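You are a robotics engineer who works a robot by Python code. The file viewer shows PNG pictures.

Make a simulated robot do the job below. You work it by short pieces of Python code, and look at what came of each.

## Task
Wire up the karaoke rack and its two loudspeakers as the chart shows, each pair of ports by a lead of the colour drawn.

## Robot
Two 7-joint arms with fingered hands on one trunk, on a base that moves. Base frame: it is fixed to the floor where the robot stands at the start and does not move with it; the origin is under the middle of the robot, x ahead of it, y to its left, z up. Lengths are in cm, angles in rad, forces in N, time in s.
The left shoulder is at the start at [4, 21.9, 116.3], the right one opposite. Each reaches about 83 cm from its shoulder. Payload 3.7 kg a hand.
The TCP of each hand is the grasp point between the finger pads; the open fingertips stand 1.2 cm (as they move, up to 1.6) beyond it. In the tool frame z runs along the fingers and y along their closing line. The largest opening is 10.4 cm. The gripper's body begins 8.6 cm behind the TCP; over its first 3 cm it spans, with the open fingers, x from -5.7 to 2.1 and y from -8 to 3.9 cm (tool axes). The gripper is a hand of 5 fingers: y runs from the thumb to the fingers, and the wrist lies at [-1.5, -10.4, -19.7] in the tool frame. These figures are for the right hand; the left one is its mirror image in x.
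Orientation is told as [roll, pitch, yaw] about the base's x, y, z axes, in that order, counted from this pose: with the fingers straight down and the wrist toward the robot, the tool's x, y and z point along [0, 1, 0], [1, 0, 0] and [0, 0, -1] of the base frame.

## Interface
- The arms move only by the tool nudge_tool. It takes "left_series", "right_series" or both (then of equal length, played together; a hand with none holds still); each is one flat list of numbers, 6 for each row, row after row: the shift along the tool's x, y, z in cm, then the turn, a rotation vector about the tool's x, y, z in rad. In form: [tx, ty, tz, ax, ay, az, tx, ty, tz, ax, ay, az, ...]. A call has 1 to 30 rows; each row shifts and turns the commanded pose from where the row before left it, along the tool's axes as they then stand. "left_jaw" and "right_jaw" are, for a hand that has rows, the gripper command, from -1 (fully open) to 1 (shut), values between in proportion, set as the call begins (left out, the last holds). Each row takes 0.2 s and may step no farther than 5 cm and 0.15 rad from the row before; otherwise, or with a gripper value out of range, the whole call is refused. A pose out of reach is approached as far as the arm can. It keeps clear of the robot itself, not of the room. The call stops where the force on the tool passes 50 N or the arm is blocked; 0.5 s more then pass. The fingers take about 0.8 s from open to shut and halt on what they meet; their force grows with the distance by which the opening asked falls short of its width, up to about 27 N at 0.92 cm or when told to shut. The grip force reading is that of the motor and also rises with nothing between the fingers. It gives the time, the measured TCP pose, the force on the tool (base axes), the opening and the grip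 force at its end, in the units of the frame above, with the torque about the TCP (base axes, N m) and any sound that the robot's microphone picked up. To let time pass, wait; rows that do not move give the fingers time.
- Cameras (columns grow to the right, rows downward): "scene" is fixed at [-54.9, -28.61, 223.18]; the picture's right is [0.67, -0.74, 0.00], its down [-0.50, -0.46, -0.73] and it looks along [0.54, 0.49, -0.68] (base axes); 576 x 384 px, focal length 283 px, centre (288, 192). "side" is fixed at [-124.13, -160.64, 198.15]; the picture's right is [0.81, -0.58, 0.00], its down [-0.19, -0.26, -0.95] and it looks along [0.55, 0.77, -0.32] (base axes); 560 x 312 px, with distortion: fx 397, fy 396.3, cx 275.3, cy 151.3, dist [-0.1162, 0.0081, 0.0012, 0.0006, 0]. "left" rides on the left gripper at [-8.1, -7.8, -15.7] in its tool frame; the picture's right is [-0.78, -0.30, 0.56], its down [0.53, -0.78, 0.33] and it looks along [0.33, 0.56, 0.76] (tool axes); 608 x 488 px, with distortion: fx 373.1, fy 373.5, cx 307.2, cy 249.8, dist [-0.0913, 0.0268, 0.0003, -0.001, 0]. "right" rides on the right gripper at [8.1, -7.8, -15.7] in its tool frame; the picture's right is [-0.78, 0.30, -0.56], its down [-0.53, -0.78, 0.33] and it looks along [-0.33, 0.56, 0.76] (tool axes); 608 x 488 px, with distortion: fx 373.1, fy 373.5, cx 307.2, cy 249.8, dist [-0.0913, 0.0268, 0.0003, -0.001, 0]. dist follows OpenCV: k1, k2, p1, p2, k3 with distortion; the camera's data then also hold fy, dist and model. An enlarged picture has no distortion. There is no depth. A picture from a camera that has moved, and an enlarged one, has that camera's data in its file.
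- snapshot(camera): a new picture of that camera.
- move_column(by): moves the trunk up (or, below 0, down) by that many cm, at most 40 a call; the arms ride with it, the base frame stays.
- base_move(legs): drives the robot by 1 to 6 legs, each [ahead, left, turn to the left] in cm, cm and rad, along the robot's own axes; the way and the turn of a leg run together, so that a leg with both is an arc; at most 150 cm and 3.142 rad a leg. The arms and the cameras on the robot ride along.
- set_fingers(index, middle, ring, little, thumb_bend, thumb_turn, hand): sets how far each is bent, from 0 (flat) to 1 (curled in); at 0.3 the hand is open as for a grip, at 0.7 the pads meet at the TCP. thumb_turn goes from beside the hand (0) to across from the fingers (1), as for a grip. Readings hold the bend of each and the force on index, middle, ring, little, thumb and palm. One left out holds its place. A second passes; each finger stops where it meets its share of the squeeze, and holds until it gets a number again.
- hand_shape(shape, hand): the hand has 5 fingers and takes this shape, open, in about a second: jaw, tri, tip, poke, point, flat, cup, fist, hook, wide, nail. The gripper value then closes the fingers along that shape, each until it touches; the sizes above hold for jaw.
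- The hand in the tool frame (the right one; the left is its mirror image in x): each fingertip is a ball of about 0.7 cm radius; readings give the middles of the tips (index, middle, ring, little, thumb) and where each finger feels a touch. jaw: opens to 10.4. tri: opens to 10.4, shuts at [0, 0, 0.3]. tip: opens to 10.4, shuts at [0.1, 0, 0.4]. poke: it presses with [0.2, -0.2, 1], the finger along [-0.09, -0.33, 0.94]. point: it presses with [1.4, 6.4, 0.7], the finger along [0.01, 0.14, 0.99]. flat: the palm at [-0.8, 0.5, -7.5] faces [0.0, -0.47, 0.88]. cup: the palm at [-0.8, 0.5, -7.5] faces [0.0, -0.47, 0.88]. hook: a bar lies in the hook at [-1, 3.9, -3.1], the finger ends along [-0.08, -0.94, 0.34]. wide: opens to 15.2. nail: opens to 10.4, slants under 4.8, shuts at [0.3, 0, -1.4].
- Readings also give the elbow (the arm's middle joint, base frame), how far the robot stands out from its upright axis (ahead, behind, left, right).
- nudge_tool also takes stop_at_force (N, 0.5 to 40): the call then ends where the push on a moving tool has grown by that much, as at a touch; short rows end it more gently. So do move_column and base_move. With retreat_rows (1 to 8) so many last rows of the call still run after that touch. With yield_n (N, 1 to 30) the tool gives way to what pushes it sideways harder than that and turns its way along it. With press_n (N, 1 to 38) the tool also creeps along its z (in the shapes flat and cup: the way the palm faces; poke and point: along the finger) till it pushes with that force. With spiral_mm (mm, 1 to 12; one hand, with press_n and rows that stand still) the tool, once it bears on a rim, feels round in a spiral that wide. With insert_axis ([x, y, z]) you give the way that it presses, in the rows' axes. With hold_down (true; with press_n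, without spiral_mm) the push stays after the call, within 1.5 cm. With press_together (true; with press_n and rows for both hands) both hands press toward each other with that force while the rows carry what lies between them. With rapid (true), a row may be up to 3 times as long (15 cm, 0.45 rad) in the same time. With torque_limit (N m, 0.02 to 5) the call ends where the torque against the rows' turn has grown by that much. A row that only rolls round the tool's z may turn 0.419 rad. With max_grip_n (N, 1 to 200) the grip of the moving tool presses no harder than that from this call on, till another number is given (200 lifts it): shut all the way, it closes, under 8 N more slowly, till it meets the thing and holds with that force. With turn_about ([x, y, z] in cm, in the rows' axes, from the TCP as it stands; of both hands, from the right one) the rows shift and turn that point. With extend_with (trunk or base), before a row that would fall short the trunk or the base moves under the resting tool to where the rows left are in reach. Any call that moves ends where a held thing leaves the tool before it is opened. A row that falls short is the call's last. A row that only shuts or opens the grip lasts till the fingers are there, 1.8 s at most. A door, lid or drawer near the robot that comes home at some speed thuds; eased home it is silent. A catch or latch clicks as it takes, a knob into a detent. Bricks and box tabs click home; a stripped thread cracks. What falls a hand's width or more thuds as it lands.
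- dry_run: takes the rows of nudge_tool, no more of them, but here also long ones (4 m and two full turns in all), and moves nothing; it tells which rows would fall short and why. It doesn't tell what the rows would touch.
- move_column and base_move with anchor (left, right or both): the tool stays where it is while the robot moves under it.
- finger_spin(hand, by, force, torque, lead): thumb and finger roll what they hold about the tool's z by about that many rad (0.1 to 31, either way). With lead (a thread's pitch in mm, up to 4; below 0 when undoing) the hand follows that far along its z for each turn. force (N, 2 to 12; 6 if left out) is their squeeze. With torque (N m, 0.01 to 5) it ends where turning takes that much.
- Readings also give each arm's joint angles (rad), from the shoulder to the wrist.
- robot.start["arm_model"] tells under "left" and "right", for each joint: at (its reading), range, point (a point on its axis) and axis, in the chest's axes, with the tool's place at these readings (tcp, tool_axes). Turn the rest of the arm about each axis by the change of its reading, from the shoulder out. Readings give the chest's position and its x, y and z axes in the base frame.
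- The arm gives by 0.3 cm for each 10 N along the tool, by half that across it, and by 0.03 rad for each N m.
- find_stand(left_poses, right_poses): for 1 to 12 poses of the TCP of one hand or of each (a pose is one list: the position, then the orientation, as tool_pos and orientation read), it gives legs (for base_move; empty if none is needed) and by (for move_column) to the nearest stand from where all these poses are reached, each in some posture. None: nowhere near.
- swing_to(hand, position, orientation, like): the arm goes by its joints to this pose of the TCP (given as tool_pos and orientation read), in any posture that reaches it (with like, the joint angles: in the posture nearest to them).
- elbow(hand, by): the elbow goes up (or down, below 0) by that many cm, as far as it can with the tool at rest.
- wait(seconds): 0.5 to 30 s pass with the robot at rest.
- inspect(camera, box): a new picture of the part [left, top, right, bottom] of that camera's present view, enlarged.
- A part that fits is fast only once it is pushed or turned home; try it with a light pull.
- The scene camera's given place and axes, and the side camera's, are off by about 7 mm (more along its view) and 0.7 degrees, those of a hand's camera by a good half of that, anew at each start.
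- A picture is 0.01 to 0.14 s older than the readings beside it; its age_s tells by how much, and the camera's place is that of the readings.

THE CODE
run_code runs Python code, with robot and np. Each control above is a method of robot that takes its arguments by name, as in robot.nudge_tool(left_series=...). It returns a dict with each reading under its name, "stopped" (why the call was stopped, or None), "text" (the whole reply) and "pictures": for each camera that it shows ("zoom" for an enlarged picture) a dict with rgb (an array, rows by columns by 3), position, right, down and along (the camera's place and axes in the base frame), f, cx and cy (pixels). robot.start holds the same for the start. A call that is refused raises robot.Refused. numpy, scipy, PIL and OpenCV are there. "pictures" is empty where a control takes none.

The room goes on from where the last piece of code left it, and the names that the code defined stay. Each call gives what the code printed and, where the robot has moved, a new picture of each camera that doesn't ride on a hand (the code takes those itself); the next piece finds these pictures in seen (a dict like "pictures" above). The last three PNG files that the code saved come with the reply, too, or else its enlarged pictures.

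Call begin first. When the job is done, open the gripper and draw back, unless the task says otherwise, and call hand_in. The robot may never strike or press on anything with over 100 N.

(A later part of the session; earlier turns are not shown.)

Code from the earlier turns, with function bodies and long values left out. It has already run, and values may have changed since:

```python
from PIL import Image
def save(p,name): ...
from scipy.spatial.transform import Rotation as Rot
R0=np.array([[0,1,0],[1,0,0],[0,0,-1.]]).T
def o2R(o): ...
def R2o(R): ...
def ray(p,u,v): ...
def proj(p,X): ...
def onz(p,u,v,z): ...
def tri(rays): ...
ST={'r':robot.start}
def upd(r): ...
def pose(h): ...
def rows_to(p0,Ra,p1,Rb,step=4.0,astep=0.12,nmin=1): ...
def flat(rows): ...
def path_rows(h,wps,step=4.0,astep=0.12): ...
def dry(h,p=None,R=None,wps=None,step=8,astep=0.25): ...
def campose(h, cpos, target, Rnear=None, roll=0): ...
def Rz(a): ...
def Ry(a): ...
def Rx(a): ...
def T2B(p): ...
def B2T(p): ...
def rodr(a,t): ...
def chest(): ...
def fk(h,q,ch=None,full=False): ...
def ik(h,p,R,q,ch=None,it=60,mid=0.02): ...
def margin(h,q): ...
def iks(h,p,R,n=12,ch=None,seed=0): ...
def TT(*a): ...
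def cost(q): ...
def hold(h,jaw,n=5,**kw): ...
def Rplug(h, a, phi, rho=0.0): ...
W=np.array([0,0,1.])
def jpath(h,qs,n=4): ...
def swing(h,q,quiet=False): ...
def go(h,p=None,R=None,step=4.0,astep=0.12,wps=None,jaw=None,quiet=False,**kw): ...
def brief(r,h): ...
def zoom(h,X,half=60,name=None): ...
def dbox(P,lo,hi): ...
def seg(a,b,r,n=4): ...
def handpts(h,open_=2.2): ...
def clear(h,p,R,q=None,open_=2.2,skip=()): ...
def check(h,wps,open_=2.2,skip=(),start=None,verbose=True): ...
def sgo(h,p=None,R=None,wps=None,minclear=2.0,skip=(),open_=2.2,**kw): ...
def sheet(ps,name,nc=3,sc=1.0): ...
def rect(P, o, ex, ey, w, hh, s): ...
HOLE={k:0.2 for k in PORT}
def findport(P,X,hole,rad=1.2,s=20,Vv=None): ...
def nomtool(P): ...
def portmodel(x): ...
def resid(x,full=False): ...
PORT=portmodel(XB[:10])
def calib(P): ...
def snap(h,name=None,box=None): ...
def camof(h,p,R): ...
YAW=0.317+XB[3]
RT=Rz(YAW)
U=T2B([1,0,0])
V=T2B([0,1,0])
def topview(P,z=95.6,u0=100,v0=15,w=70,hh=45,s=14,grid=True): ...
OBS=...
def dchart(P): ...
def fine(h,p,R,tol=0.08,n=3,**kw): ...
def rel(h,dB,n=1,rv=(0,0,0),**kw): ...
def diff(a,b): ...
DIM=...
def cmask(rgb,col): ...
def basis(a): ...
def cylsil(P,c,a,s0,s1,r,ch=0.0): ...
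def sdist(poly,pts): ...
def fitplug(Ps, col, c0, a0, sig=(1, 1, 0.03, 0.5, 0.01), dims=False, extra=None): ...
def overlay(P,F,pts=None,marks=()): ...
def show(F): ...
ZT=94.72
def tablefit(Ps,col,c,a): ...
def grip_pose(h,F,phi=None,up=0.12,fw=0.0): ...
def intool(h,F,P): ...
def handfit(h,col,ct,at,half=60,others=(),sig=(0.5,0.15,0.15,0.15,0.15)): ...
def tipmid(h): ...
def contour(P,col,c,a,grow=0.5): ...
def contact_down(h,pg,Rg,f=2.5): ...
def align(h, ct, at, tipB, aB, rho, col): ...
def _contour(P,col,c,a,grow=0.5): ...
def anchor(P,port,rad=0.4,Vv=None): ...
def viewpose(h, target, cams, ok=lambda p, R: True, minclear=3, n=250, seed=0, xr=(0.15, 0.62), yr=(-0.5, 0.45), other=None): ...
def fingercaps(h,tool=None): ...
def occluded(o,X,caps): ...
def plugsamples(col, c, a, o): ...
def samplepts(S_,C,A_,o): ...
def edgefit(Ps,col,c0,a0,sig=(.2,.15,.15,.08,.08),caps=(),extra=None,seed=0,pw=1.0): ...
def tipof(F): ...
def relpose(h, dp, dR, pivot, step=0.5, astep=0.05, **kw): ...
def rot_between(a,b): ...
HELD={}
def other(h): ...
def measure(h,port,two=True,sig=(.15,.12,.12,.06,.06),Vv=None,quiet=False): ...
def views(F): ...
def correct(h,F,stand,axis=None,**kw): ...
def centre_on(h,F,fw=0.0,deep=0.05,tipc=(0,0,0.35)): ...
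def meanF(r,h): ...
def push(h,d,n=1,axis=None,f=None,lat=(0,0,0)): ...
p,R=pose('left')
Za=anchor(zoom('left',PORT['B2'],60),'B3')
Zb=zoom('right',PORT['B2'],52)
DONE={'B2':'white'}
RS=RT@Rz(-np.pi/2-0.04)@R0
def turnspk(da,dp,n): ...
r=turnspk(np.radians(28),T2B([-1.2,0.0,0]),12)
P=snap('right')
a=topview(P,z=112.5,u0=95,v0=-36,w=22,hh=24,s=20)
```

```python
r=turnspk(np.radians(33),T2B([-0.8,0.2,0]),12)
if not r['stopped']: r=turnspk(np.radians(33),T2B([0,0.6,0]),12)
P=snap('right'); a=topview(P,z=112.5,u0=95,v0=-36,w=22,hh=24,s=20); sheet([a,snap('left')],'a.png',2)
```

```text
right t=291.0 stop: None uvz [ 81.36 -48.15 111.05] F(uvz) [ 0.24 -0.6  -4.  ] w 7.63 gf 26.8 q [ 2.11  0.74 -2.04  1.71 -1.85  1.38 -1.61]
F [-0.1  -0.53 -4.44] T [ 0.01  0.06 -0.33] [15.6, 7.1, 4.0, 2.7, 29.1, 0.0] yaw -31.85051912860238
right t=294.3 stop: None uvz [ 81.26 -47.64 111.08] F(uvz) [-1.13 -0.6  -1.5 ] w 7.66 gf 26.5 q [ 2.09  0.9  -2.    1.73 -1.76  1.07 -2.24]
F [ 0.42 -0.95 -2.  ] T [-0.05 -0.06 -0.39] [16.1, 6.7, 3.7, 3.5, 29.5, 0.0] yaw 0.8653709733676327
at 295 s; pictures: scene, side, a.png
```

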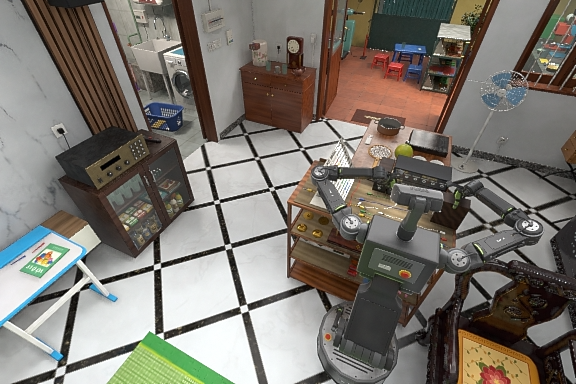

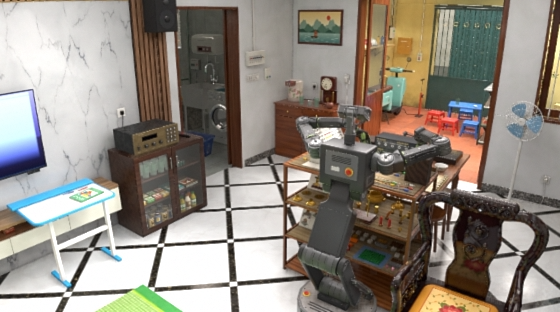

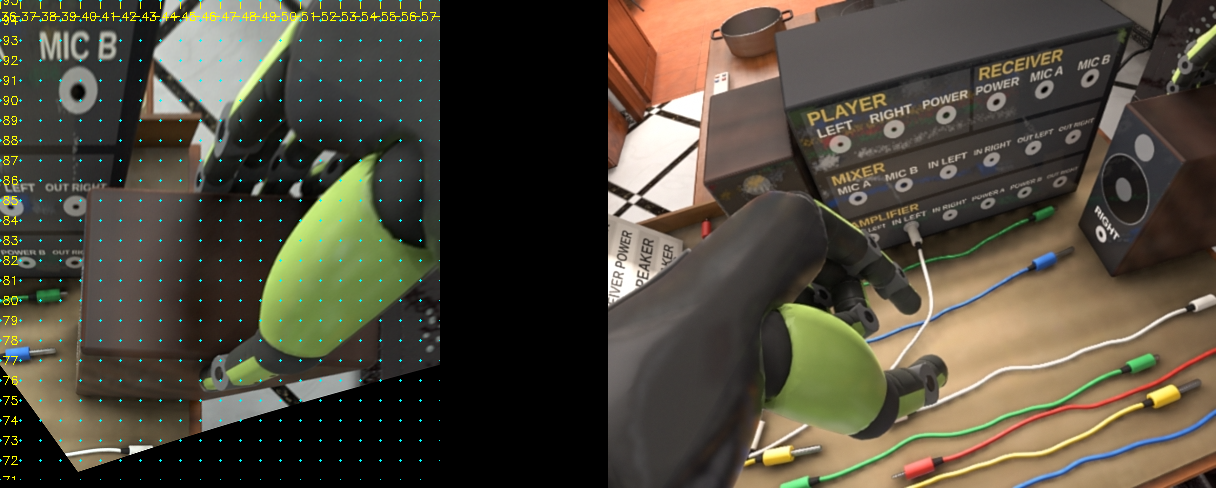

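```python
r=push('right',-0.1,axis=W); r=hold('right',-1,n=5); r=go('right',pose('right')[0]+W*6,None,step=2,quiet=True)
OBS['spkR']=([77.2,-55.4,ZT],[85.7,-40.1,112.6])
r=upd(robot.hand_shape(shape='tip',hand='right')); r=hold('right',0.4,n=3)
def locate(h,col,c,a,half=60,sigs=(1.0,1.0,0.5)):
    c=np.array(c,float); c[2]=ZT+DIM[col]['r']; a=np.array(a,float); a[2]=0; a/=np.linalg.norm(a)
    Z=zoom(h,c+a*0.5,half)
    F=fitplug([Z],col,c,a,sig=(sigs[0],sigs[1],0.03,sigs[2],0.01))
    G=edgefit([Z],col,F['c'],F['a'],sig=(.1,.1,.03,.05,.03),caps=fingercaps(h,Z['tool'])); G['Z']=Z; G['m']=F['inl']
    show(G); return G
def hover(h,col,c,a,via=(),up=4.5,back=2.0,jaw=0.42,minclear=1.0,phi=None):
    F=dict(c=np.r_[np.asarray(c,float)[:2],ZT+DIM[col]['r']],a=np.asarray(a,float)); pg,Rg,a=grip_pose(h,F,phi)
    sgo(h,wps=list(via)+[(pg+W*(up+4)-a*back,Rg),(pg+W*up-a*back,Rg)],minclear=minclear,jaw=jaw,max_grip_n=200,quiet=True); upd(robot.wait(seconds=0.5))
    return locate(h,col,F['c'],a)
def grab(h,G,fw=0.0,lift=3.0,phi=None,press=4.0,minclear=-0.3,roll=0.0):
    col=G['col']; pg,Rg,a=grip_pose(h,G,phi,fw=fw)
    s=1 if h=='right' else -1
    Rg=Rot.from_rotvec(a*np.radians(s*(0.7+roll))).as_matrix()@Rg
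    sgo(h,pg+W*1.6,Rg,minclear=minclear,skip=('tips',),quiet=True,step=1.5); upd(robot.wait(seconds=0.5))
    Z=zoom(h,G['c']+a*0.5,62); G2=edgefit([Z],col,G['c'],G['a'],sig=(.12,.12,.03,.04,.03),caps=fingercaps(h,Z['tool']))
    p,R=Z['tool']; d=G2['c']+a*fw-(p+R@np.array([0,-0.03,0.35])); d[2]=0
    rows=[list(R.T@(d-W*0.4))+[0,0,0]]+[list(R.T@(-W*0.25))+[0,0,0]]*7
    r=upd(robot.nudge_tool(**{h+'_series':flat(rows)},stop_at_force=press))
    print('  down:',bool(r['stopped']),'z-pg %.2f'%(r[h+'_tool_pos'][2]-pg[2]),'F',B2T(r[h+'_wrist_force']),r[h+'_finger forces'])
    if r[h+'_tool_pos'][2]-pg[2]>0.35: raise RuntimeError('touched early')
    p,R=pose(h); ct,at=R.T@(G2['c']-p),R.T@G2['a']
    r=hold(h,1,n=3,max_grip_n=5); r=hold(h,1,n=2,max_grip_n=12); print('  closed',r[h+'_finger forces'],r[h+'_gripper_width'])
    r=rel(h,W*lift-a*0.5,int(lift/0.6)+1); 
    if r['stopped']: print(r['stopped'])
    r=upd(robot.wait(seconds=0.5)); tp=np.array(r[h+'_fingertips']); ct[1]=(tp[0,1]+tp[4,1])/2+0.05; HELD[h]=(col,ct,at)
    return inhand(h)
def inhand(h,sig=(.2,.12,.12,.08,.08)):
    col,ct,at=HELD[h]; p,R=pose(h); Z=zoom(h,p+R@(ct+at*DIM[col]['pl']*0.4),62 if DIM[col]['pl']<2 else 75); p,R=Z['tool']
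    F=edgefit([Z],col,p+R@ct,R@at,sig=sig,caps=fingercaps(h,(p,R))); HELD[h]=(col,R.T@(F['c']-p),R.T@F['a']); F['Z']=Z
    r=ST['r']; print('  held',r[h+'_finger forces'][0],r[h+'_finger forces'][4],'ct',HELD[h][1],'at',HELD[h][2],F['inl'],'tips',r[h+'_fingertips'][0],r[h+'_fingertips'][4]); return F
sgo('right',T2B([66,-54,118]),RT@Rz(0.1)@R0,quiet=True)
G=hover('left','blue',T2B([81.8,-33.7,0]),T2B([0.1,-1,0]))
Image.fromarray(overlay(G['Z'],G)).save('a.png')
```

```text
push -0.10  uvz [ 81.23 -47.58 111.07] F [ 0.4 -0.9  0.2] T [-0.05 -0.06 -0.42] fing 17.1 29.1  
blue c [ 81.89 -33.65  95.4 ] yaw -83.1 pitch -0.3 r 0.700 L 2.600 [(0.44, 100)]
at 306 s; pictures: scene, side, a.png
```

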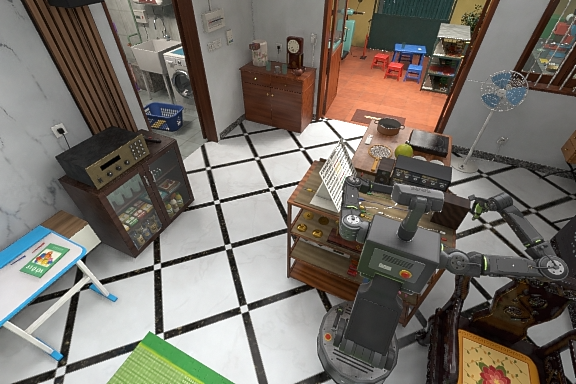

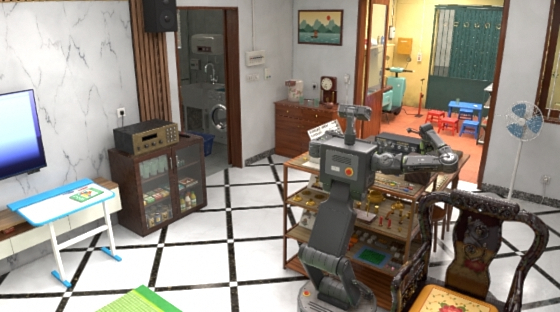

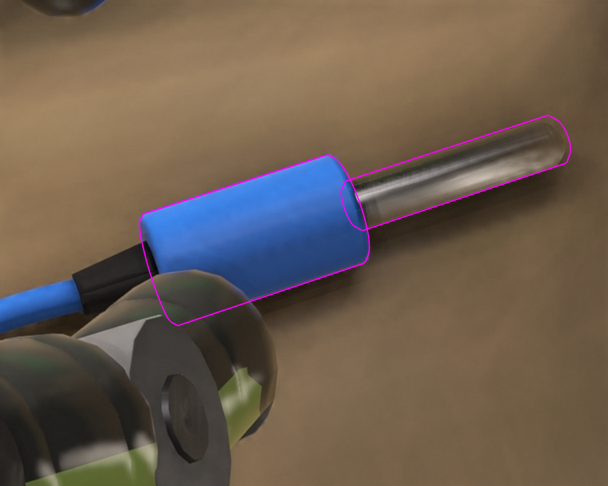

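```python
F=grab('left',G,lift=2.7); i0=overlay(F['Z'],F)
PORT['SR']=T2B([81.5,-40.25,98.07]); HOLE['SR']=0.36; AX_SR=T2B([-0.03,-1,0]); AX_SR/=np.linalg.norm(AX_SR); V_SR=np.cross(W,AX_SR)
o=viewpose('right',PORT['SR']-AX_SR*2,[[57,-36,116],[60,-37,120]],n=300,minclear=2.5); print(len(o))
for x in o[:3]: print('  ',B2T(x[1]),B2T(camof('right',x[1],x[2])[0]),x[3],round(x[4],1))
sheet([i0,snap('left')],'a.png',2,0.8)
```

```text
down: True z-pg -0.12 F [ 0.8  -0.46  2.  ] [1.8, 0.0, 0.0, 0.0, 0.0, 0.1]
  closed [4.6, 0.0, 0.0, 0.1, 4.9, 0.0] 0.89
  held 4.3 4.3 ct [ 0.03 -0.14  0.43] at [-0.81 -0.02  0.58] [(0.48, 98)] tips [-0.08, 1.0, 0.4] [-0.01, -1.41, 0.33]
7
   [ 70.27 -48.74 112.82] [ 61.91 -36.4  124.28] [ 2.09  0.95 -1.82  2.12 -1.89  1.55 -2.3 ] 9.4
   [ 68.07 -49.42 106.04] [ 60.52 -39.4  120.04] [ 1.88  1.13 -1.75  2.2  -1.94  1.4  -2.29] 11.6
   [ 69.53 -47.49 111.06] [ 59.09 -34.74 120.09] [ 2.1   0.88 -1.9   2.21 -2.01  1.56 -2.32] 6.7
at 315 s; pictures: scene, side, a.png
```

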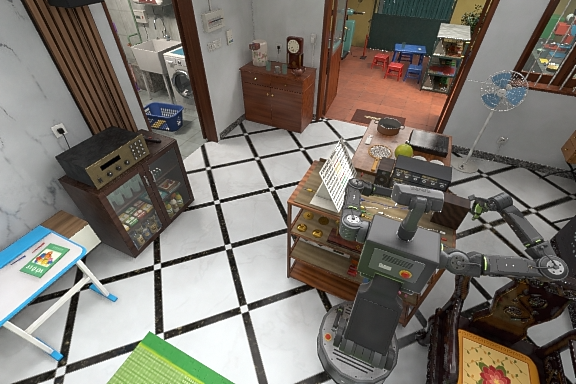

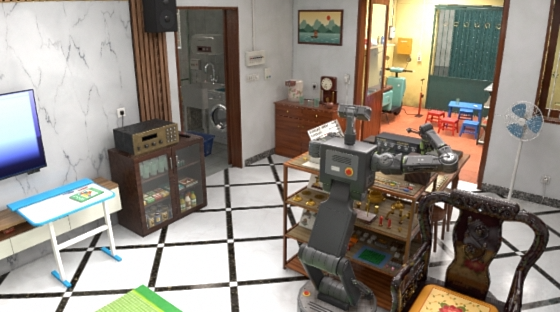

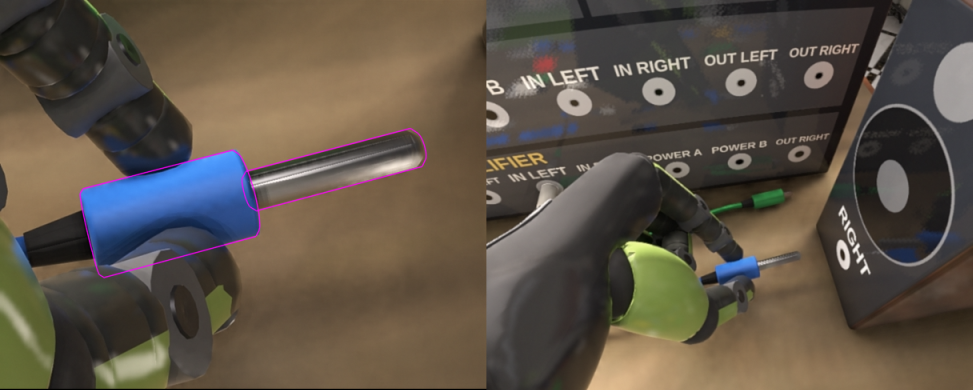

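```python
sgo('right',o[0][1],o[0][2],quiet=True); upd(robot.wait(seconds=0.5))
ys=[]
for k in range(3):
    Z=zoom('left',PORT['SR'],60); f=findport(Z,PORT['SR'],0.36,rad=1.0,s=30,Vv=V_SR); Y=onz(Z,*f[0],98.06); ys.append(Y); print(B2T(Y),f[1])
PORT['SR']=np.mean(ys,0)
P=snap('left'); a=rect(P,PORT['SR']+V_SR*5+W*15,-V_SR,-W,10,19,22)
col,ct,at=HELD['left']; p1,R1=align('left',ct,at,PORT['SR']-AX_SR*1.0,AX_SR,0,'blue'); sgo('left',p1,R1,minclear=0.5,open_=1.2,step=1,astep=0.05); upd(robot.wait(seconds=0.5))
def anchor_any(P,port,Vv=None):
    cand=[port]+sorted([k for k in PORT if k not in DONE and k!=port and k not in('SR','SL')],key=lambda k:np.linalg.norm(PORT[k]-PORT[port]))[:5]
    for k in cand:
        f=findport(P,PORT[k],HOLE[k],rad=0.4,s=40,Vv=Vv if k==port else None)
        if f and f[1]>0.82:
            o,d=ray(P,*f[0]); e=(PORT[k]-o); e=e-d*(e@d)
            Q=dict(P,position=P['position']+e,anch=k,shift=e)
            if 'tool' in P: Q['tool']=(P['tool'][0]+e,P['tool'][1])
            return Q
    return dict(P,anch=None)
def measure(h,port,two=True,sig=(.15,.12,.12,.06,.06),Vv=None,quiet=False):
    col,ct,at=HELD[h]; p,R=pose(h); c=p+R@ct; a=R@at; mid=(c-a*1.5+PORT[port])/2
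    d=np.linalg.norm(c-PORT[port]); 
    Ps=[anchor_any(zoom(h,mid,max(60,(d+5)*10)),port,Vv=Vv)]
    if two: Ps.append(anchor_any(zoom(other(h),mid,58),port,Vv=Vv))
    p,R=Ps[0]['tool']; F=edgefit(Ps,col,p+R@ct,R@at,sig=sig,caps=fingercaps(h,(p,R)))
    HELD[h]=(col,R.T@(F['c']-p),R.T@F['a']); F['Ps']=Ps; F['port']=port
    a=B2T(F['a'])
    if not quiet: print('  tip-port',B2T(tipof(F)-PORT[port]),'yaw %.1f pitch %.1f'%(np.degrees(np.arctan2(a[1],a[0])),np.degrees(np.arcsin(a[2]))),F['inl'],[P['anch'] for P in Ps],'ct',HELD[h][1],'at',HELD[h][2])
    return F
F=measure('left','SR',Vv=V_SR); sheet(views(F)+[a],'a.png',3,0.8)
```

```text
[ 81.51 -40.19  98.06] 0.9409071803092957
[ 81.51 -40.19  98.06] 0.9415873885154724
[ 81.52 -40.18  98.06] 0.9418596029281616
left t=318.1 stop: None uvz [ 81.88 -34.63  98.42] F(uvz) [-0.46 -0.8   0.  ] w 0.83 gf 5.6 q [ 1.48  0.22 -1.72  1.44 -2.29  0.72 -1.37]
  tip-port [ 0.48  0.92 -0.39] yaw -89.5 pitch 0.4 [(0.35, 97), (0.36, 78)] ['SR', None] ct [0.26 0.06 0.87] at [-0.82  0.01  0.58]
at 319 s; pictures: scene, side, a.png
```

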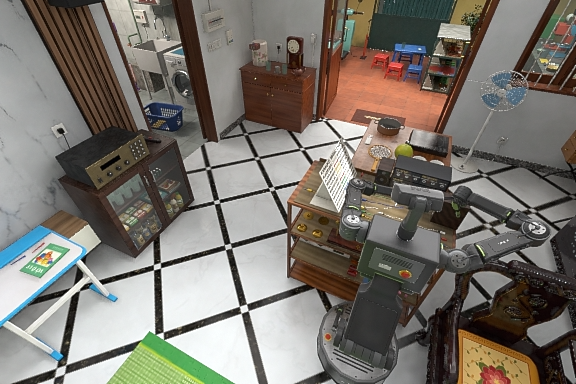

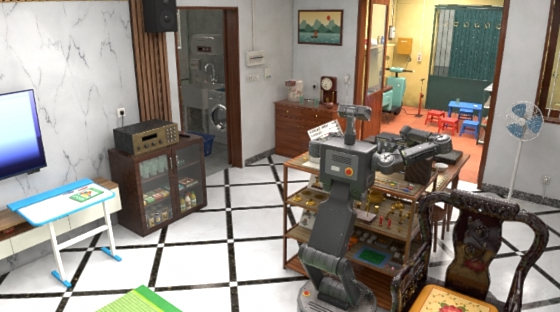

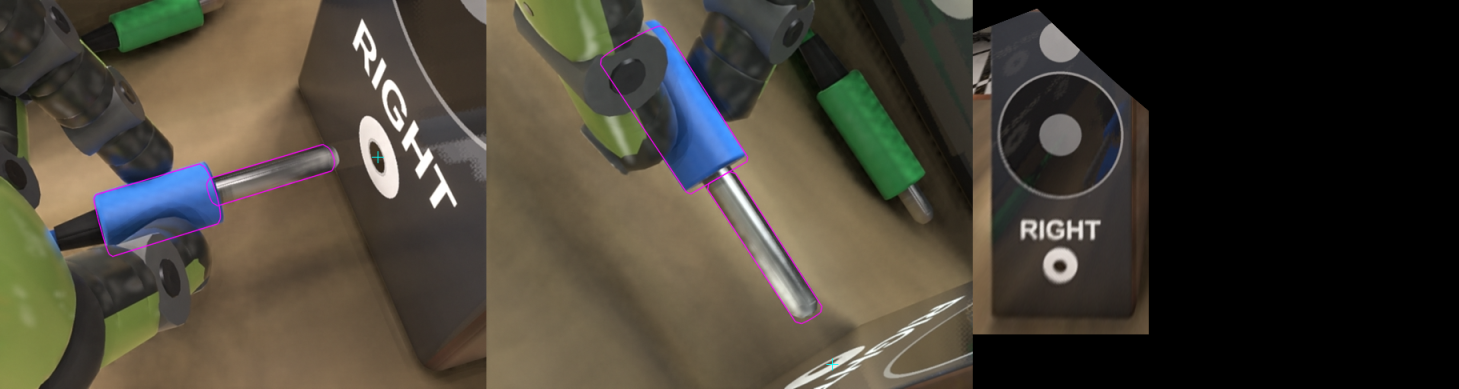

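```python
def measure(h,port,two=True,sig=(.15,.12,.12,.06,.06),Vv=None,quiet=False,pinched=True):
    col,ct,at=HELD[h]; p,R=pose(h); c=p+R@ct; a=R@at; mid=(c-a*1.5+PORT[port])/2
    d=np.linalg.norm(c-PORT[port]); 
    Ps=[anchor_any(zoom(h,mid,max(60,(d+5)*10)),port,Vv=Vv)]
    if two:
        P2=anchor_any(zoom(other(h),mid,58),port,Vv=Vv)
        if P2['anch']: Ps.append(P2)
    p,R=Ps[0]['tool']; tp=np.array(ST['r'][h+'_fingertips']); ymid=(tp[0,1]+tp[4,1])/2+0.05
    ex=(lambda C,A_:((C-p)@R[:,1]-ymid)/0.06) if pinched else None
    F=edgefit(Ps,col,p+R@ct,R@at,sig=sig,caps=fingercaps(h,(p,R)),extra=ex)
    HELD[h]=(col,R.T@(F['c']-p),R.T@F['a']); F['Ps']=Ps; F['port']=port
    a=B2T(F['a'])
    if not quiet: print('  tip-port',B2T(tipof(F)-PORT[port]),'yaw %.1f pitch %.1f'%(np.degrees(np.arctan2(a[1],a[0])),np.degrees(np.arcsin(a[2]))),F['inl'],[P['anch'] for P in Ps],'ct',HELD[h][1],'at',HELD[h][2])
    return F
HELD['left']=('blue',np.array([0.03,-0.14,0.43]),HELD['left'][2])
F=measure('left','SR',two=False,Vv=V_SR)
r=correct('left',F,0.25,axis=AX_SR); F=measure('left','SR',two=False,Vv=V_SR); ims=views(F)
def lateral(F,axis): e=PORT[F['port']]-tipof(F); return e-axis*(e@axis)
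r=push('left',0.2,axis=AX_SR,lat=lateral(F,AX_SR))
for k in range(4):
    r=push('left',0.3,axis=AX_SR,f=2.5)
    if np.linalg.norm(meanF(r,'left'))>1.3: break
F=measure('left','SR',two=False,Vv=V_SR,sig=(.3,.12,.12,.06,.06)); sheet(ims+views(F),'a.png',2,0.8)
```

```text
tip-port [0.23 0.96 0.24] yaw -90.1 pitch 1.5 [(0.38, 99)] ['SR'] ct [-0.02 -0.14  0.41] at [-0.83  0.01  0.56]
  tip-port [-0.11  0.29 -0.17] yaw -92.9 pitch -0.8 [(0.38, 97)] ['SR'] ct [ 0.01 -0.13  0.4 ] at [-0.82 -0.02  0.57]
  push 0.20  uvz [ 81.84 -35.62  98.51] F [-0.   0.1  0.4] T [ 0.01 -0.    0.05] fing 4.6 4.7  
  push 0.30  uvz [ 81.91 -35.77  98.56] F [ 0.1 -0.2 -0.1] T [-0.02 -0.04  0.02] fing 4.6 4.7  
  push 0.30  uvz [ 81.83 -36.21  98.51] F [-0.3  0.2 -0.4] T [0.01 0.01 0.  ] fing 4.6 4.7  
  push 0.30  uvz [ 81.84 -36.43  98.5 ] F [-0.2 -0.1 -0.1] T [ 0.01 -0.03 -0.01] fing 4.6 4.6  
  push 0.30  uvz [ 81.85 -36.66  98.44] F [-0.2  1.7 -0.4] T [-0.02  0.01 -0.01] fing 4.4 4.5  
  tip-port [ 0.04 -0.99 -0.23] yaw -93.2 pitch -2.9 [(0.37, 94)] ['SR'] ct [ 0.11 -0.07  0.5 ] at [-0.8  -0.02  0.6 ]
at 326 s; pictures: scene, side, a.png
```

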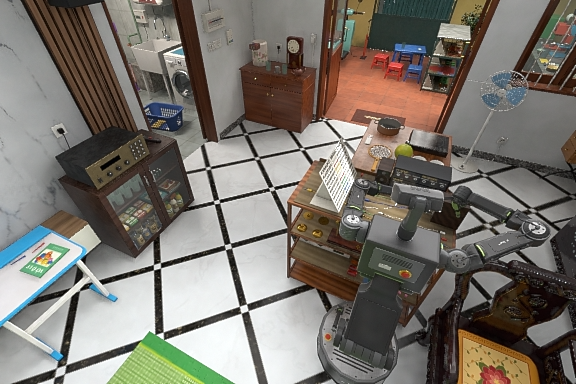

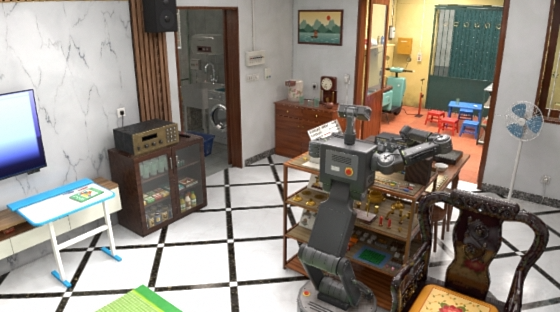

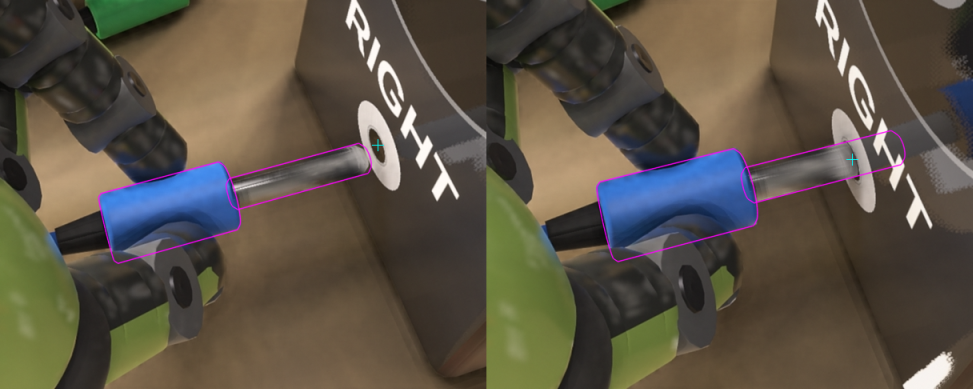

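```python
def inport(h,port,axis,Vv=None,sig=(.3,.2,.2,.06,.06),depth=None):
    col,ct,at=HELD[h]; p,R=pose(h); c=p+R@ct; a=R@at
    Z=anchor_any(zoom(h,(c-a*1.5+PORT[port])/2,max(60,(np.linalg.norm(c-PORT[port])+5)*10)),port,Vv=Vv); p,R=Z['tool']
    ex=lambda C,A_: np.sqrt((np.linalg.norm(np.cross(PORT[port]-C,A_),axis=1)/0.03)**2+(np.linalg.norm(A_-axis,axis=1)/0.07)**2)
    c0=p+R@ct; a0=R@at; s=(PORT[port]-c0)@a0; c0=PORT[port]-a0*s
    F=edgefit([Z],col,c0,a0,sig=sig,caps=fingercaps(h,(p,R)),extra=ex); F['Ps']=[Z]; F['port']=port
    HELD[h]=(col,R.T@(F['c']-p),R.T@F['a']); F['depth']=float((tipof(F)-PORT[port])@axis); a=B2T(F['a'])
    print('  depth %.2f of %.2f'%(F['depth'],DIM[col]['pl']),'yaw %.1f pitch %.1f'%(np.degrees(np.arctan2(a[1],a[0])),np.degrees(np.arcsin(a[2]))),F['inl'],Z['anch'],'ct',HELD[h][1]); return F
def regrip(h,port,axis=None,Vv=None,fw=-0.1,deep=0.08):
    axis=U if axis is None else axis
    r=hold(h,0.56 if DIM[HELD[h][0]]['r']<0.65 else 0.53,n=3); upd(robot.wait(seconds=0.5))
    F=inport(h,port,axis,Vv); s=-1 if h=='left' else 1
    centre_on(h,F,fw=fw,deep=deep,tipc=(0.06*s,0.0,0.35)); F=inport(h,port,axis,Vv)
    r=hold(h,1,n=3,max_grip_n=5); r=hold(h,1,n=3,max_grip_n=18); r=upd(robot.wait(seconds=0.5))
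    print('  regrip',r[h+'_finger forces'][0],r[h+'_finger forces'][4],r[h+'_fingertips'][0],r[h+'_fingertips'][4],B2T(meanF(r,h)))
    return F
def seat(h,axis=None,fmax=17,nmax=22):
    axis=U if axis is None else axis
    for k in range(nmax):
        Fm=meanF(ST['r'],h); fa=-Fm@axis; lat=(Fm+axis*fa); lat=lat/28 if np.linalg.norm(lat)>0.8 else lat*0
        d=0.35 if fa<6 else 0.25 if fa<11 else 0.15 if fa<fmax else 0.0
        r=push(h,d,axis=axis,lat=lat)
        if r['snd'] or r[h+'_finger forces'][0]<1.5: break
        if -meanF(r,h)@axis>fmax+4: break
    return r
F=regrip('left','SR',AX_SR,V_SR); i0=views(F)
r=upd(robot.hand_shape(shape='jaw',hand='right')); r=hold('right',-1,n=2,max_grip_n=200)
RS2=RT@Rz(-0.03)@R0
sgo('right',wps=[(T2B([72,-50,121]),RS2),(T2B([81.3,-48.0,118]),RS2),(T2B([81.3,-48.0,114.5]),RS2)],open_=5.6,minclear=0.5,quiet=True); fine('right',T2B([81.3,-48.0,114.5]),RS2)
r=go('right',T2B([81.3,-48.0,110.8]),RS2,step=1,stop_at_force=4)
r=hold('right',1,n=6,max_grip_n=200); r=push('right',-0.4,n=2,axis=W)
F=inport('left','SR',AX_SR,V_SR); sheet(i0+views(F),'a.png',2,0.8); print(B2T(meanF(ST['r'],'left')))
```

```text
depth 0.95 of 3.00 yaw -91.9 pitch 0.6 [(0.38, 117)] SR ct [ 0.21 -0.23  0.45]
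  depth 0.95 of 3.00 yaw -92.2 pitch 1.0 [(0.37, 117)] SR ct [-0.14 -0.02  0.41]
  regrip 15.9 14.8 [-0.07, 0.93, 0.33] [0.03, -1.28, 0.17] [0.88 0.39 0.59]
right t=340.8 stop: None uvz [ 81.33 -47.82 110.73] F(uvz) [0.06 0.19 0.1 ] w 9.9 gf 0.0 q [ 2.03  0.91 -1.93  1.74 -1.81  1.12 -2.19]
  push -0.40  uvz [ 81.51 -47.96 110.78] F [ 3.8 -0.4  7. ] T [-0.09  0.09  0.3 ] fing 13.0 32.3  
  depth 0.93 of 3.00 yaw -89.7 pitch 2.3 [(0.31, 91)] SR ct [-0.1  -0.19  0.48]
[1.6  0.5  1.44]
at 344 s; pictures: scene, side, a.png
```

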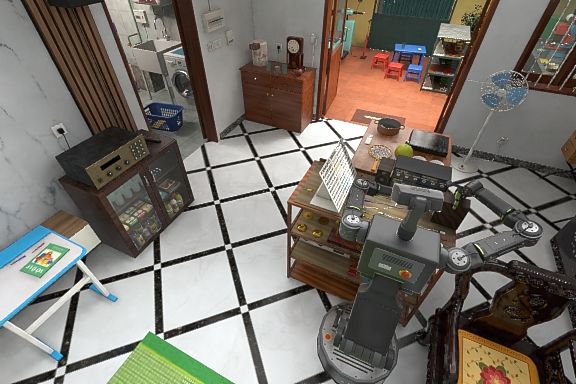

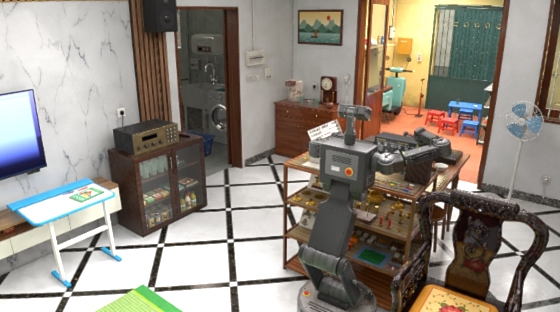

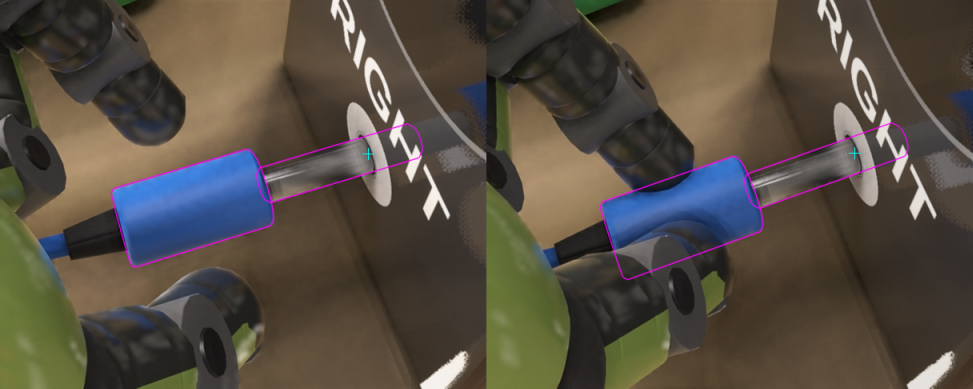

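```python
r=push('right',-0.4,n=2,axis=W)
r=seat('left',AX_SR,nmax=14); print('right F',B2T(meanF(r,'right')))
F=inport('left','SR',AX_SR,V_SR,sig=(.6,.2,.2,.06,.06)); sheet(views(F),'a.png',1,0.8)
```

```text
push -0.40  uvz [ 81.53 -47.93 110.75] F [ 2.8 -1.1 12.9] T [-0.08  0.14  0.23] fing 12.9 33.7  
  push 0.35  uvz [ 81.8  -36.45  98.23] F [0.6 4.9 1.7] T [ 0.02 -0.02  0.01] fing 15.7 14.4  
  push 0.35  uvz [ 81.8  -36.75  98.3 ] F [1.2 7.4 1.8] T [ 0.05 -0.03  0.08] fing 16.0 14.4  
  push 0.25  uvz [ 81.85 -36.87  98.45] F [ 0.4 10.1  2.4] T [ 0.04 -0.02  0.06] fing 15.8 15.0  
  push 0.25  uvz [ 81.67 -37.41  98.44] F [0.5 6.2 2.2] T [ 0.04 -0.02  0.02] fing 15.4 14.3  
  push 0.25  uvz [ 81.66 -37.47  98.52] F [0.6 7.  1.7] T [0.07 0.02 0.03] fing 15.9 14.4  
  push 0.25  uvz [ 81.73 -37.91  98.87] F [0.8 5.3 5.7] T [0.04 0.04 0.  ] fing 14.7 14.3  
  push 0.35  uvz [ 81.61 -38.11  99.  ] F [-0.3  7.9  5.6] T [ 0.07 -0.01  0.  ] fing 13.5 15.1  
  push 0.25  uvz [ 81.6  -38.77  99.22] F [0.2 0.5 1.8] T [-0.04  0.    0.01] fing 0.0 0.0  
right F [ 1.45 -0.43 13.69]
  depth 2.10 of 3.00 yaw -91.4 pitch 0.8 [(0.23, 50)] SR ct [ 1.31 -0.09  0.47]
at 354 s; pictures: scene, side, a.png
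```

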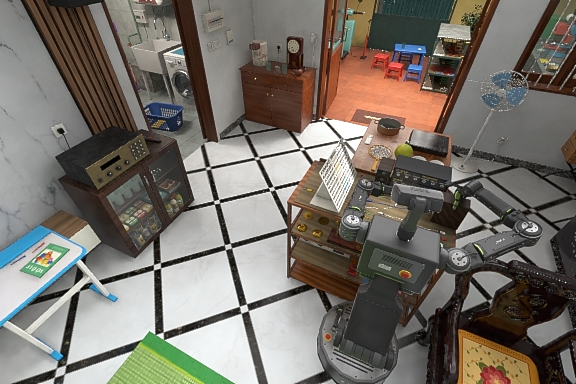

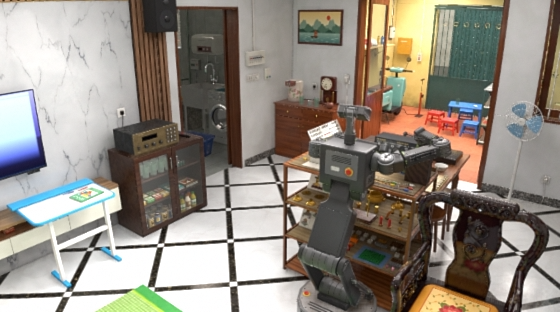

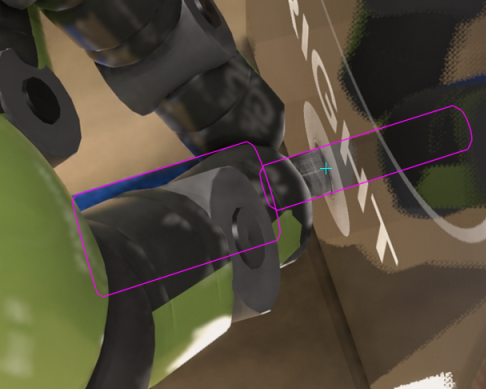

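```python
def seat(h,axis=None,fmax=17,nmax=22):
    axis=U if axis is None else axis
    for k in range(nmax):
        Fm=meanF(ST['r'],h); fa=-Fm@axis; y=pose(h)[1][:,1]; y=y-axis*(y@axis); y/=np.linalg.norm(y); fy=Fm@y
        lat=y*np.clip(fy/35,-0.08,0.08) if abs(fy)>1.0 else np.zeros(3)
        d=0.35 if fa<6 else 0.25 if fa<11 else 0.15 if fa<fmax else 0.0
        r=push(h,d,axis=axis,lat=lat)
        if r['snd'] or r[h+'_finger forces'][0]<1.5: break
        if -meanF(r,h)@axis>fmax: break
    return r
F=regrip('left','SR',AX_SR,V_SR,fw=-0.2,deep=0.12)
r=seat('left',AX_SR,nmax=12); print('right F',B2T(meanF(r,'right')))
F2=inport('left','SR',AX_SR,V_SR,sig=(.6,.2,.2,.06,.06)); sheet(views(F)+views(F2),'a.png',2,0.8)
```

```text
depth 1.94 of 3.00 yaw -91.7 pitch 0.8 [(0.29, 117)] None ct [ 1.4  -0.1   0.36]
  depth 1.93 of 3.00 yaw -92.0 pitch 0.5 [(0.39, 117)] SR ct [-0.29 -0.03  0.3 ]
  regrip 16.7 16.2 [-0.08, 0.97, 0.36] [-0.04, -1.22, 0.34] [ 0.24 -0.25  0.35]
  push 0.35  uvz [ 81.62 -37.39  98.18] F [-0.2  4.3  1.1] T [0.03 0.01 0.  ] fing 16.6 17.4  
  push 0.35  uvz [ 81.7  -37.45  98.15] F [-1.3  8.7  2.3] T [-0.    0.03  0.03] fing 16.6 18.3  
  push 0.25  uvz [ 81.74 -37.55  98.17] F [-1.5 11.6  2.9] T [ 0.01 -0.03  0.04] fing 16.3 18.8  
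  push 0.15  uvz [ 81.74 -37.6   98.17] F [-1.6 13.9  2.9] T [ 0.02  0.03 -0.02] fing 16.3 19.1  
  push 0.15  uvz [ 81.63 -38.02  98.1 ] F [1.1 8.1 0.6] T [ 0.01 -0.03  0.02] fing 17.5 16.6  
  push 0.25  uvz [ 81.55 -38.17  98.2 ] F [0.1 8.4 1.1] T [ 0.01 -0.01 -0.03] fing 17.3 17.4  
  push 0.25  uvz [ 81.48 -38.41  98.27] F [0.3 8.3 0.8] T [ 0.01 -0.03 -0.02] fing 17.6 17.1 ['heard: snap'] 
right F [ 1.39 -2.51 13.18]
  depth 3.00 of 3.00 yaw -91.3 pitch -0.2 [(0.39, 80)] None ct [-0.25 -0.03  0.35]
at 368 s; pictures: scene, side, a.png
```

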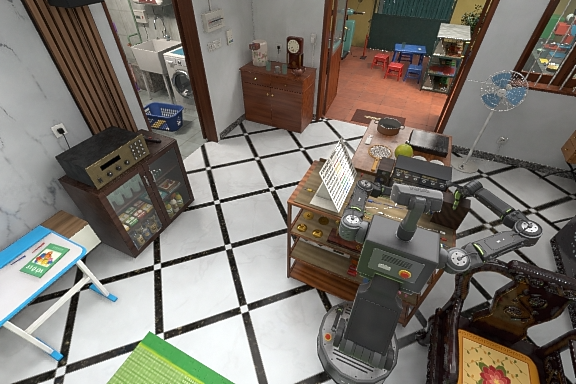

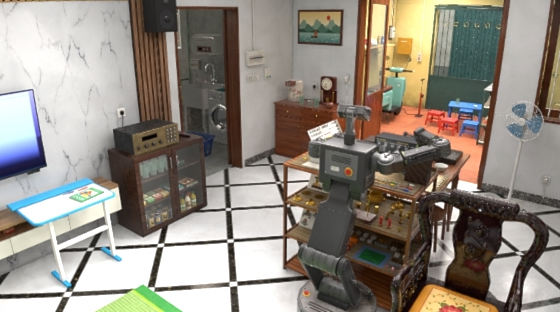

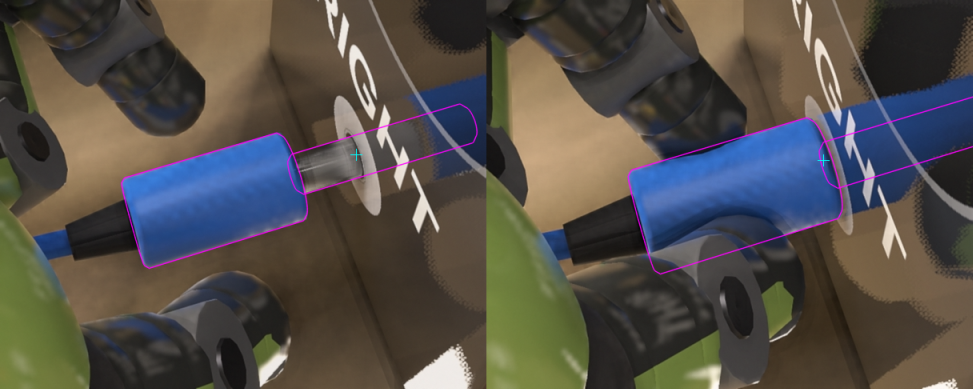

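```python
def release(h,port,axis=None,up=4.5,back=2.0,test=True):
    axis=U if axis is None else axis
    for k in range(5):
        fa=-meanF(ST['r'],h)@axis
        if fa<(-1.5 if test else 1.5): break
        r=rel(h,-axis*min(0.5,0.18+max(fa,0)/20)); r=upd(robot.wait(seconds=0.5))
    print('  pull test %.1f N'%(meanF(ST['r'],h)@axis),ST['r'][h+'_finger forces'][0])
    col=HELD[h][0]; r=hold(h,0.56 if DIM[col]['r']<0.65 else 0.53,n=3); upd(robot.wait(seconds=0.5))
    F=inport(h,port,axis,np.cross(W,axis),sig=(.4,.2,.2,.04,.04))
    if F['depth']>DIM[col]['pl']-0.15: DONE[port]=col
    else: print('NOT SEATED?'); return F
    p,R=pose(h); upv=-R[:,2]*0.3+W; upv=upv-axis*(upv@axis); upv/=np.linalg.norm(upv)
    go(h,wps=[(p+upv*1.8-axis*0.3,R),(p+upv*up-axis*back,R)],step=1.5,quiet=True); return F
F=release('left','SR',AX_SR)
def mosaic(Ps,z=95.0,u0=97,v0=12,w=68,hh=41,s=13):
    return [topview(P,z=z,u0=u0,v0=v0,w=w,hh=hh,s=s) for P in Ps]
p,R=campose('left',T2B([62,-14,134.]),T2B([84,-6,95]),Rnear=RT@Rz(0.1)@R0); sgo('left',wps=[(pose('left')[0]+W*6+V*3,None),(p,R)],quiet=True); upd(robot.wait(seconds=0.5))
P=snap('left','a.png'); sheet(mosaic([P]),'b.png',1)
```

```text
pull test 3.1 N 18.9
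  depth 3.01 of 3.00 yaw -91.6 pitch 0.6 [(0.43, 105)] None ct [-0.42  0.14  0.5 ]
at 378 s; pictures: scene, side, a.png, b.png
```

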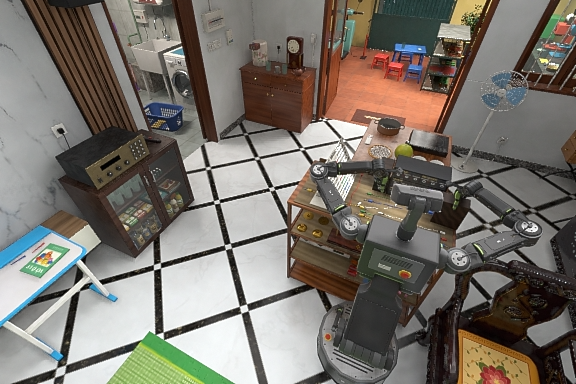

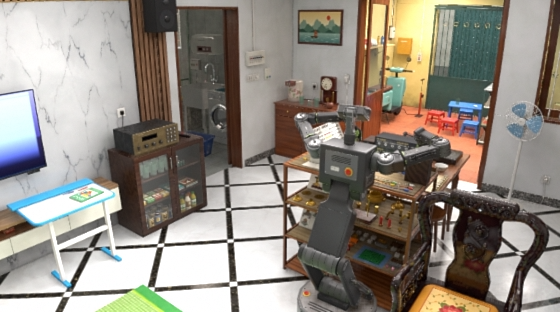

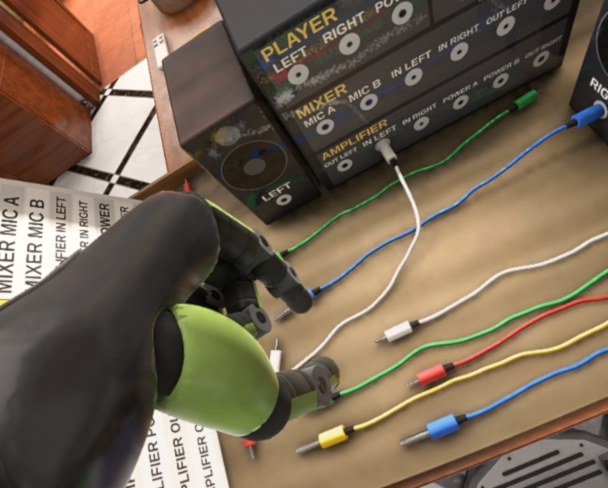

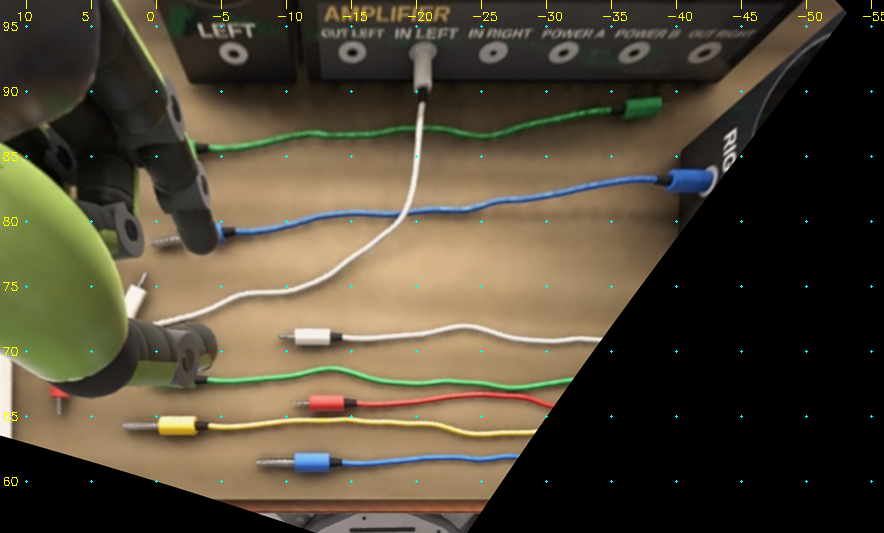

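```python
p,R=campose('left',T2B([68,-22,128.]),T2B([88,-24,95]),Rnear=RT@Rz(0.1)@R0); sgo('left',p,R,quiet=True)
for k in range(5):
    r=push('right',0.25,axis=W)
    if meanF(r,'right')[2]<-3: break
r=turnspk(np.radians(-30),T2B([-1.4,-0.7,0]),12)
if not r['stopped']: r=turnspk(np.radians(-30),T2B([-0.7,-0.5,0]),12)
P=snap('right'); a=topview(P,z=112.5,u0=95,v0=-36,w=22,hh=24,s=20); sheet([a,snap('left')],'a.png',2)
```

```text
push 0.25  uvz [ 81.56 -47.9  110.74] F [ 1.4 -1.1 10.6] T [-0.14  0.06  0.22] fing 12.6 31.1  
  push 0.25  uvz [ 81.46 -47.93 110.73] F [ 2.5 -0.4  6. ] T [-0.16  0.04  0.22] fing 12.6 29.2  
  push 0.25  uvz [ 81.45 -47.93 110.74] F [ 3.5 -0.8  2.8] T [-0.08  0.    0.22] fing 13.3 27.7  
  push 0.25  uvz [ 81.44 -47.94 110.76] F [ 3.6  0.5 -0.6] T [-0.08 -0.02  0.23] fing 13.3 26.4  
  push 0.25  uvz [ 81.38 -47.9  110.85] F [ 4.   0.3 -3. ] T [0.   0.14 0.17] fing 13.1 24.9  
right t=387.0 stop: None uvz [ 79.96 -48.57 110.99] F(uvz) [ 2.53 -1.3  -4.7 ] w 8.41 gf 26.9 q [ 2.06  0.81 -1.95  1.77 -1.9   1.44 -1.62]
F [ 2.   -0.78 -4.45] T [-0.07  0.03  0.4 ] [12.2, 7.8, 3.4, 6.7, 28.9, 0.0] yaw -30.991082435906137
right t=390.5 stop: None uvz [ 79.27 -49.11 111.07] F(uvz) [ 1.69 -0.63 -1.1 ] w 8.46 gf 26.5 q [ 2.05  0.65 -1.98  1.64 -1.8   1.71 -1.18]
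F [ 0.75 -0.51 -1.48] T [-0.01  0.08  0.59] [10.9, 7.9, 3.3, 6.7, 28.6, 0.0] yaw -61.071366680274366
at 391 s; pictures: scene, side, a.png
```

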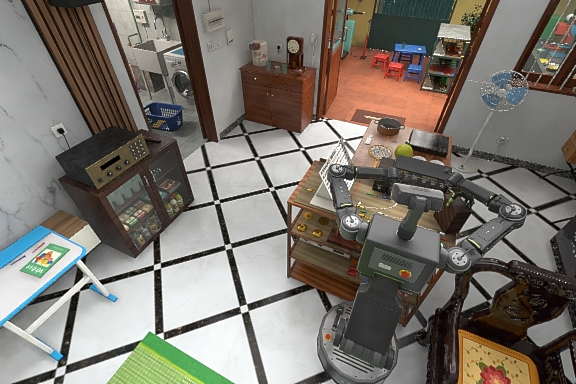

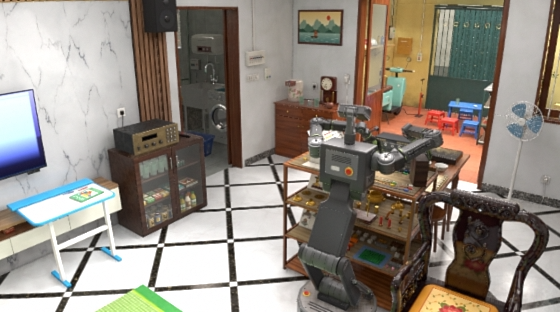

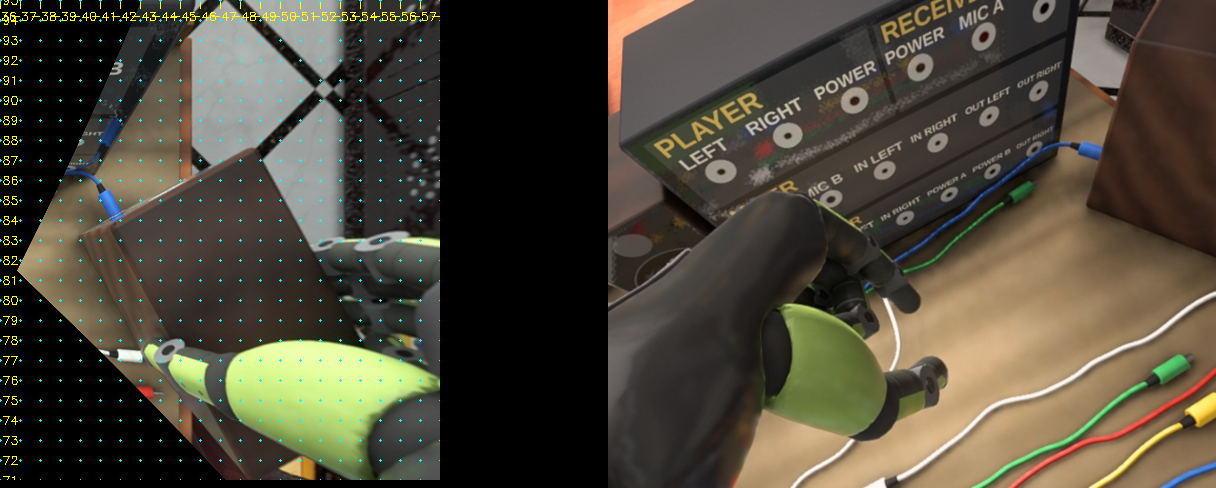

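```python
r=turnspk(np.radians(-17),T2B([0,-0.1,0]),8)
if not r['stopped']: r=turnspk(np.radians(-16),T2B([1.2,0,0]),8)
P=snap('right'); a=topview(P,z=112.5,u0=95,v0=-36,w=22,hh=24,s=20); sheet([a,snap('left')],'a.png',2); zoom('right',T2B([90,-45,98]),90,'b.png')
```

```text
right t=393.1 stop: None uvz [ 79.21 -49.19 111.15] F(uvz) [-0.84  0.68 -2.9 ] w 8.52 gf 26.9 q [ 2.04  0.56 -2.    1.49 -1.7   1.83 -0.97]
F [-1.23  0.53 -2.13] T [-0.17  0.03  0.53] [10.6, 7.8, 3.0, 6.4, 28.4, 0.0] yaw -77.85903007760749
right t=395.9 stop: None uvz [ 80.42 -48.93 111.22] F(uvz) [-1.9   2.99  0.2 ] w 8.53 gf 27.0 q [ 2.01  0.43 -2.06  1.26 -1.57  1.89 -0.83]
F [-2.44  2.89 -1.35] T [-0.2   0.01  0.44] [10.3, 7.7, 3.3, 4.9, 28.8, 0.0] yaw -94.07373567980977
at 396 s; pictures: scene, side, a.png, b.png
```

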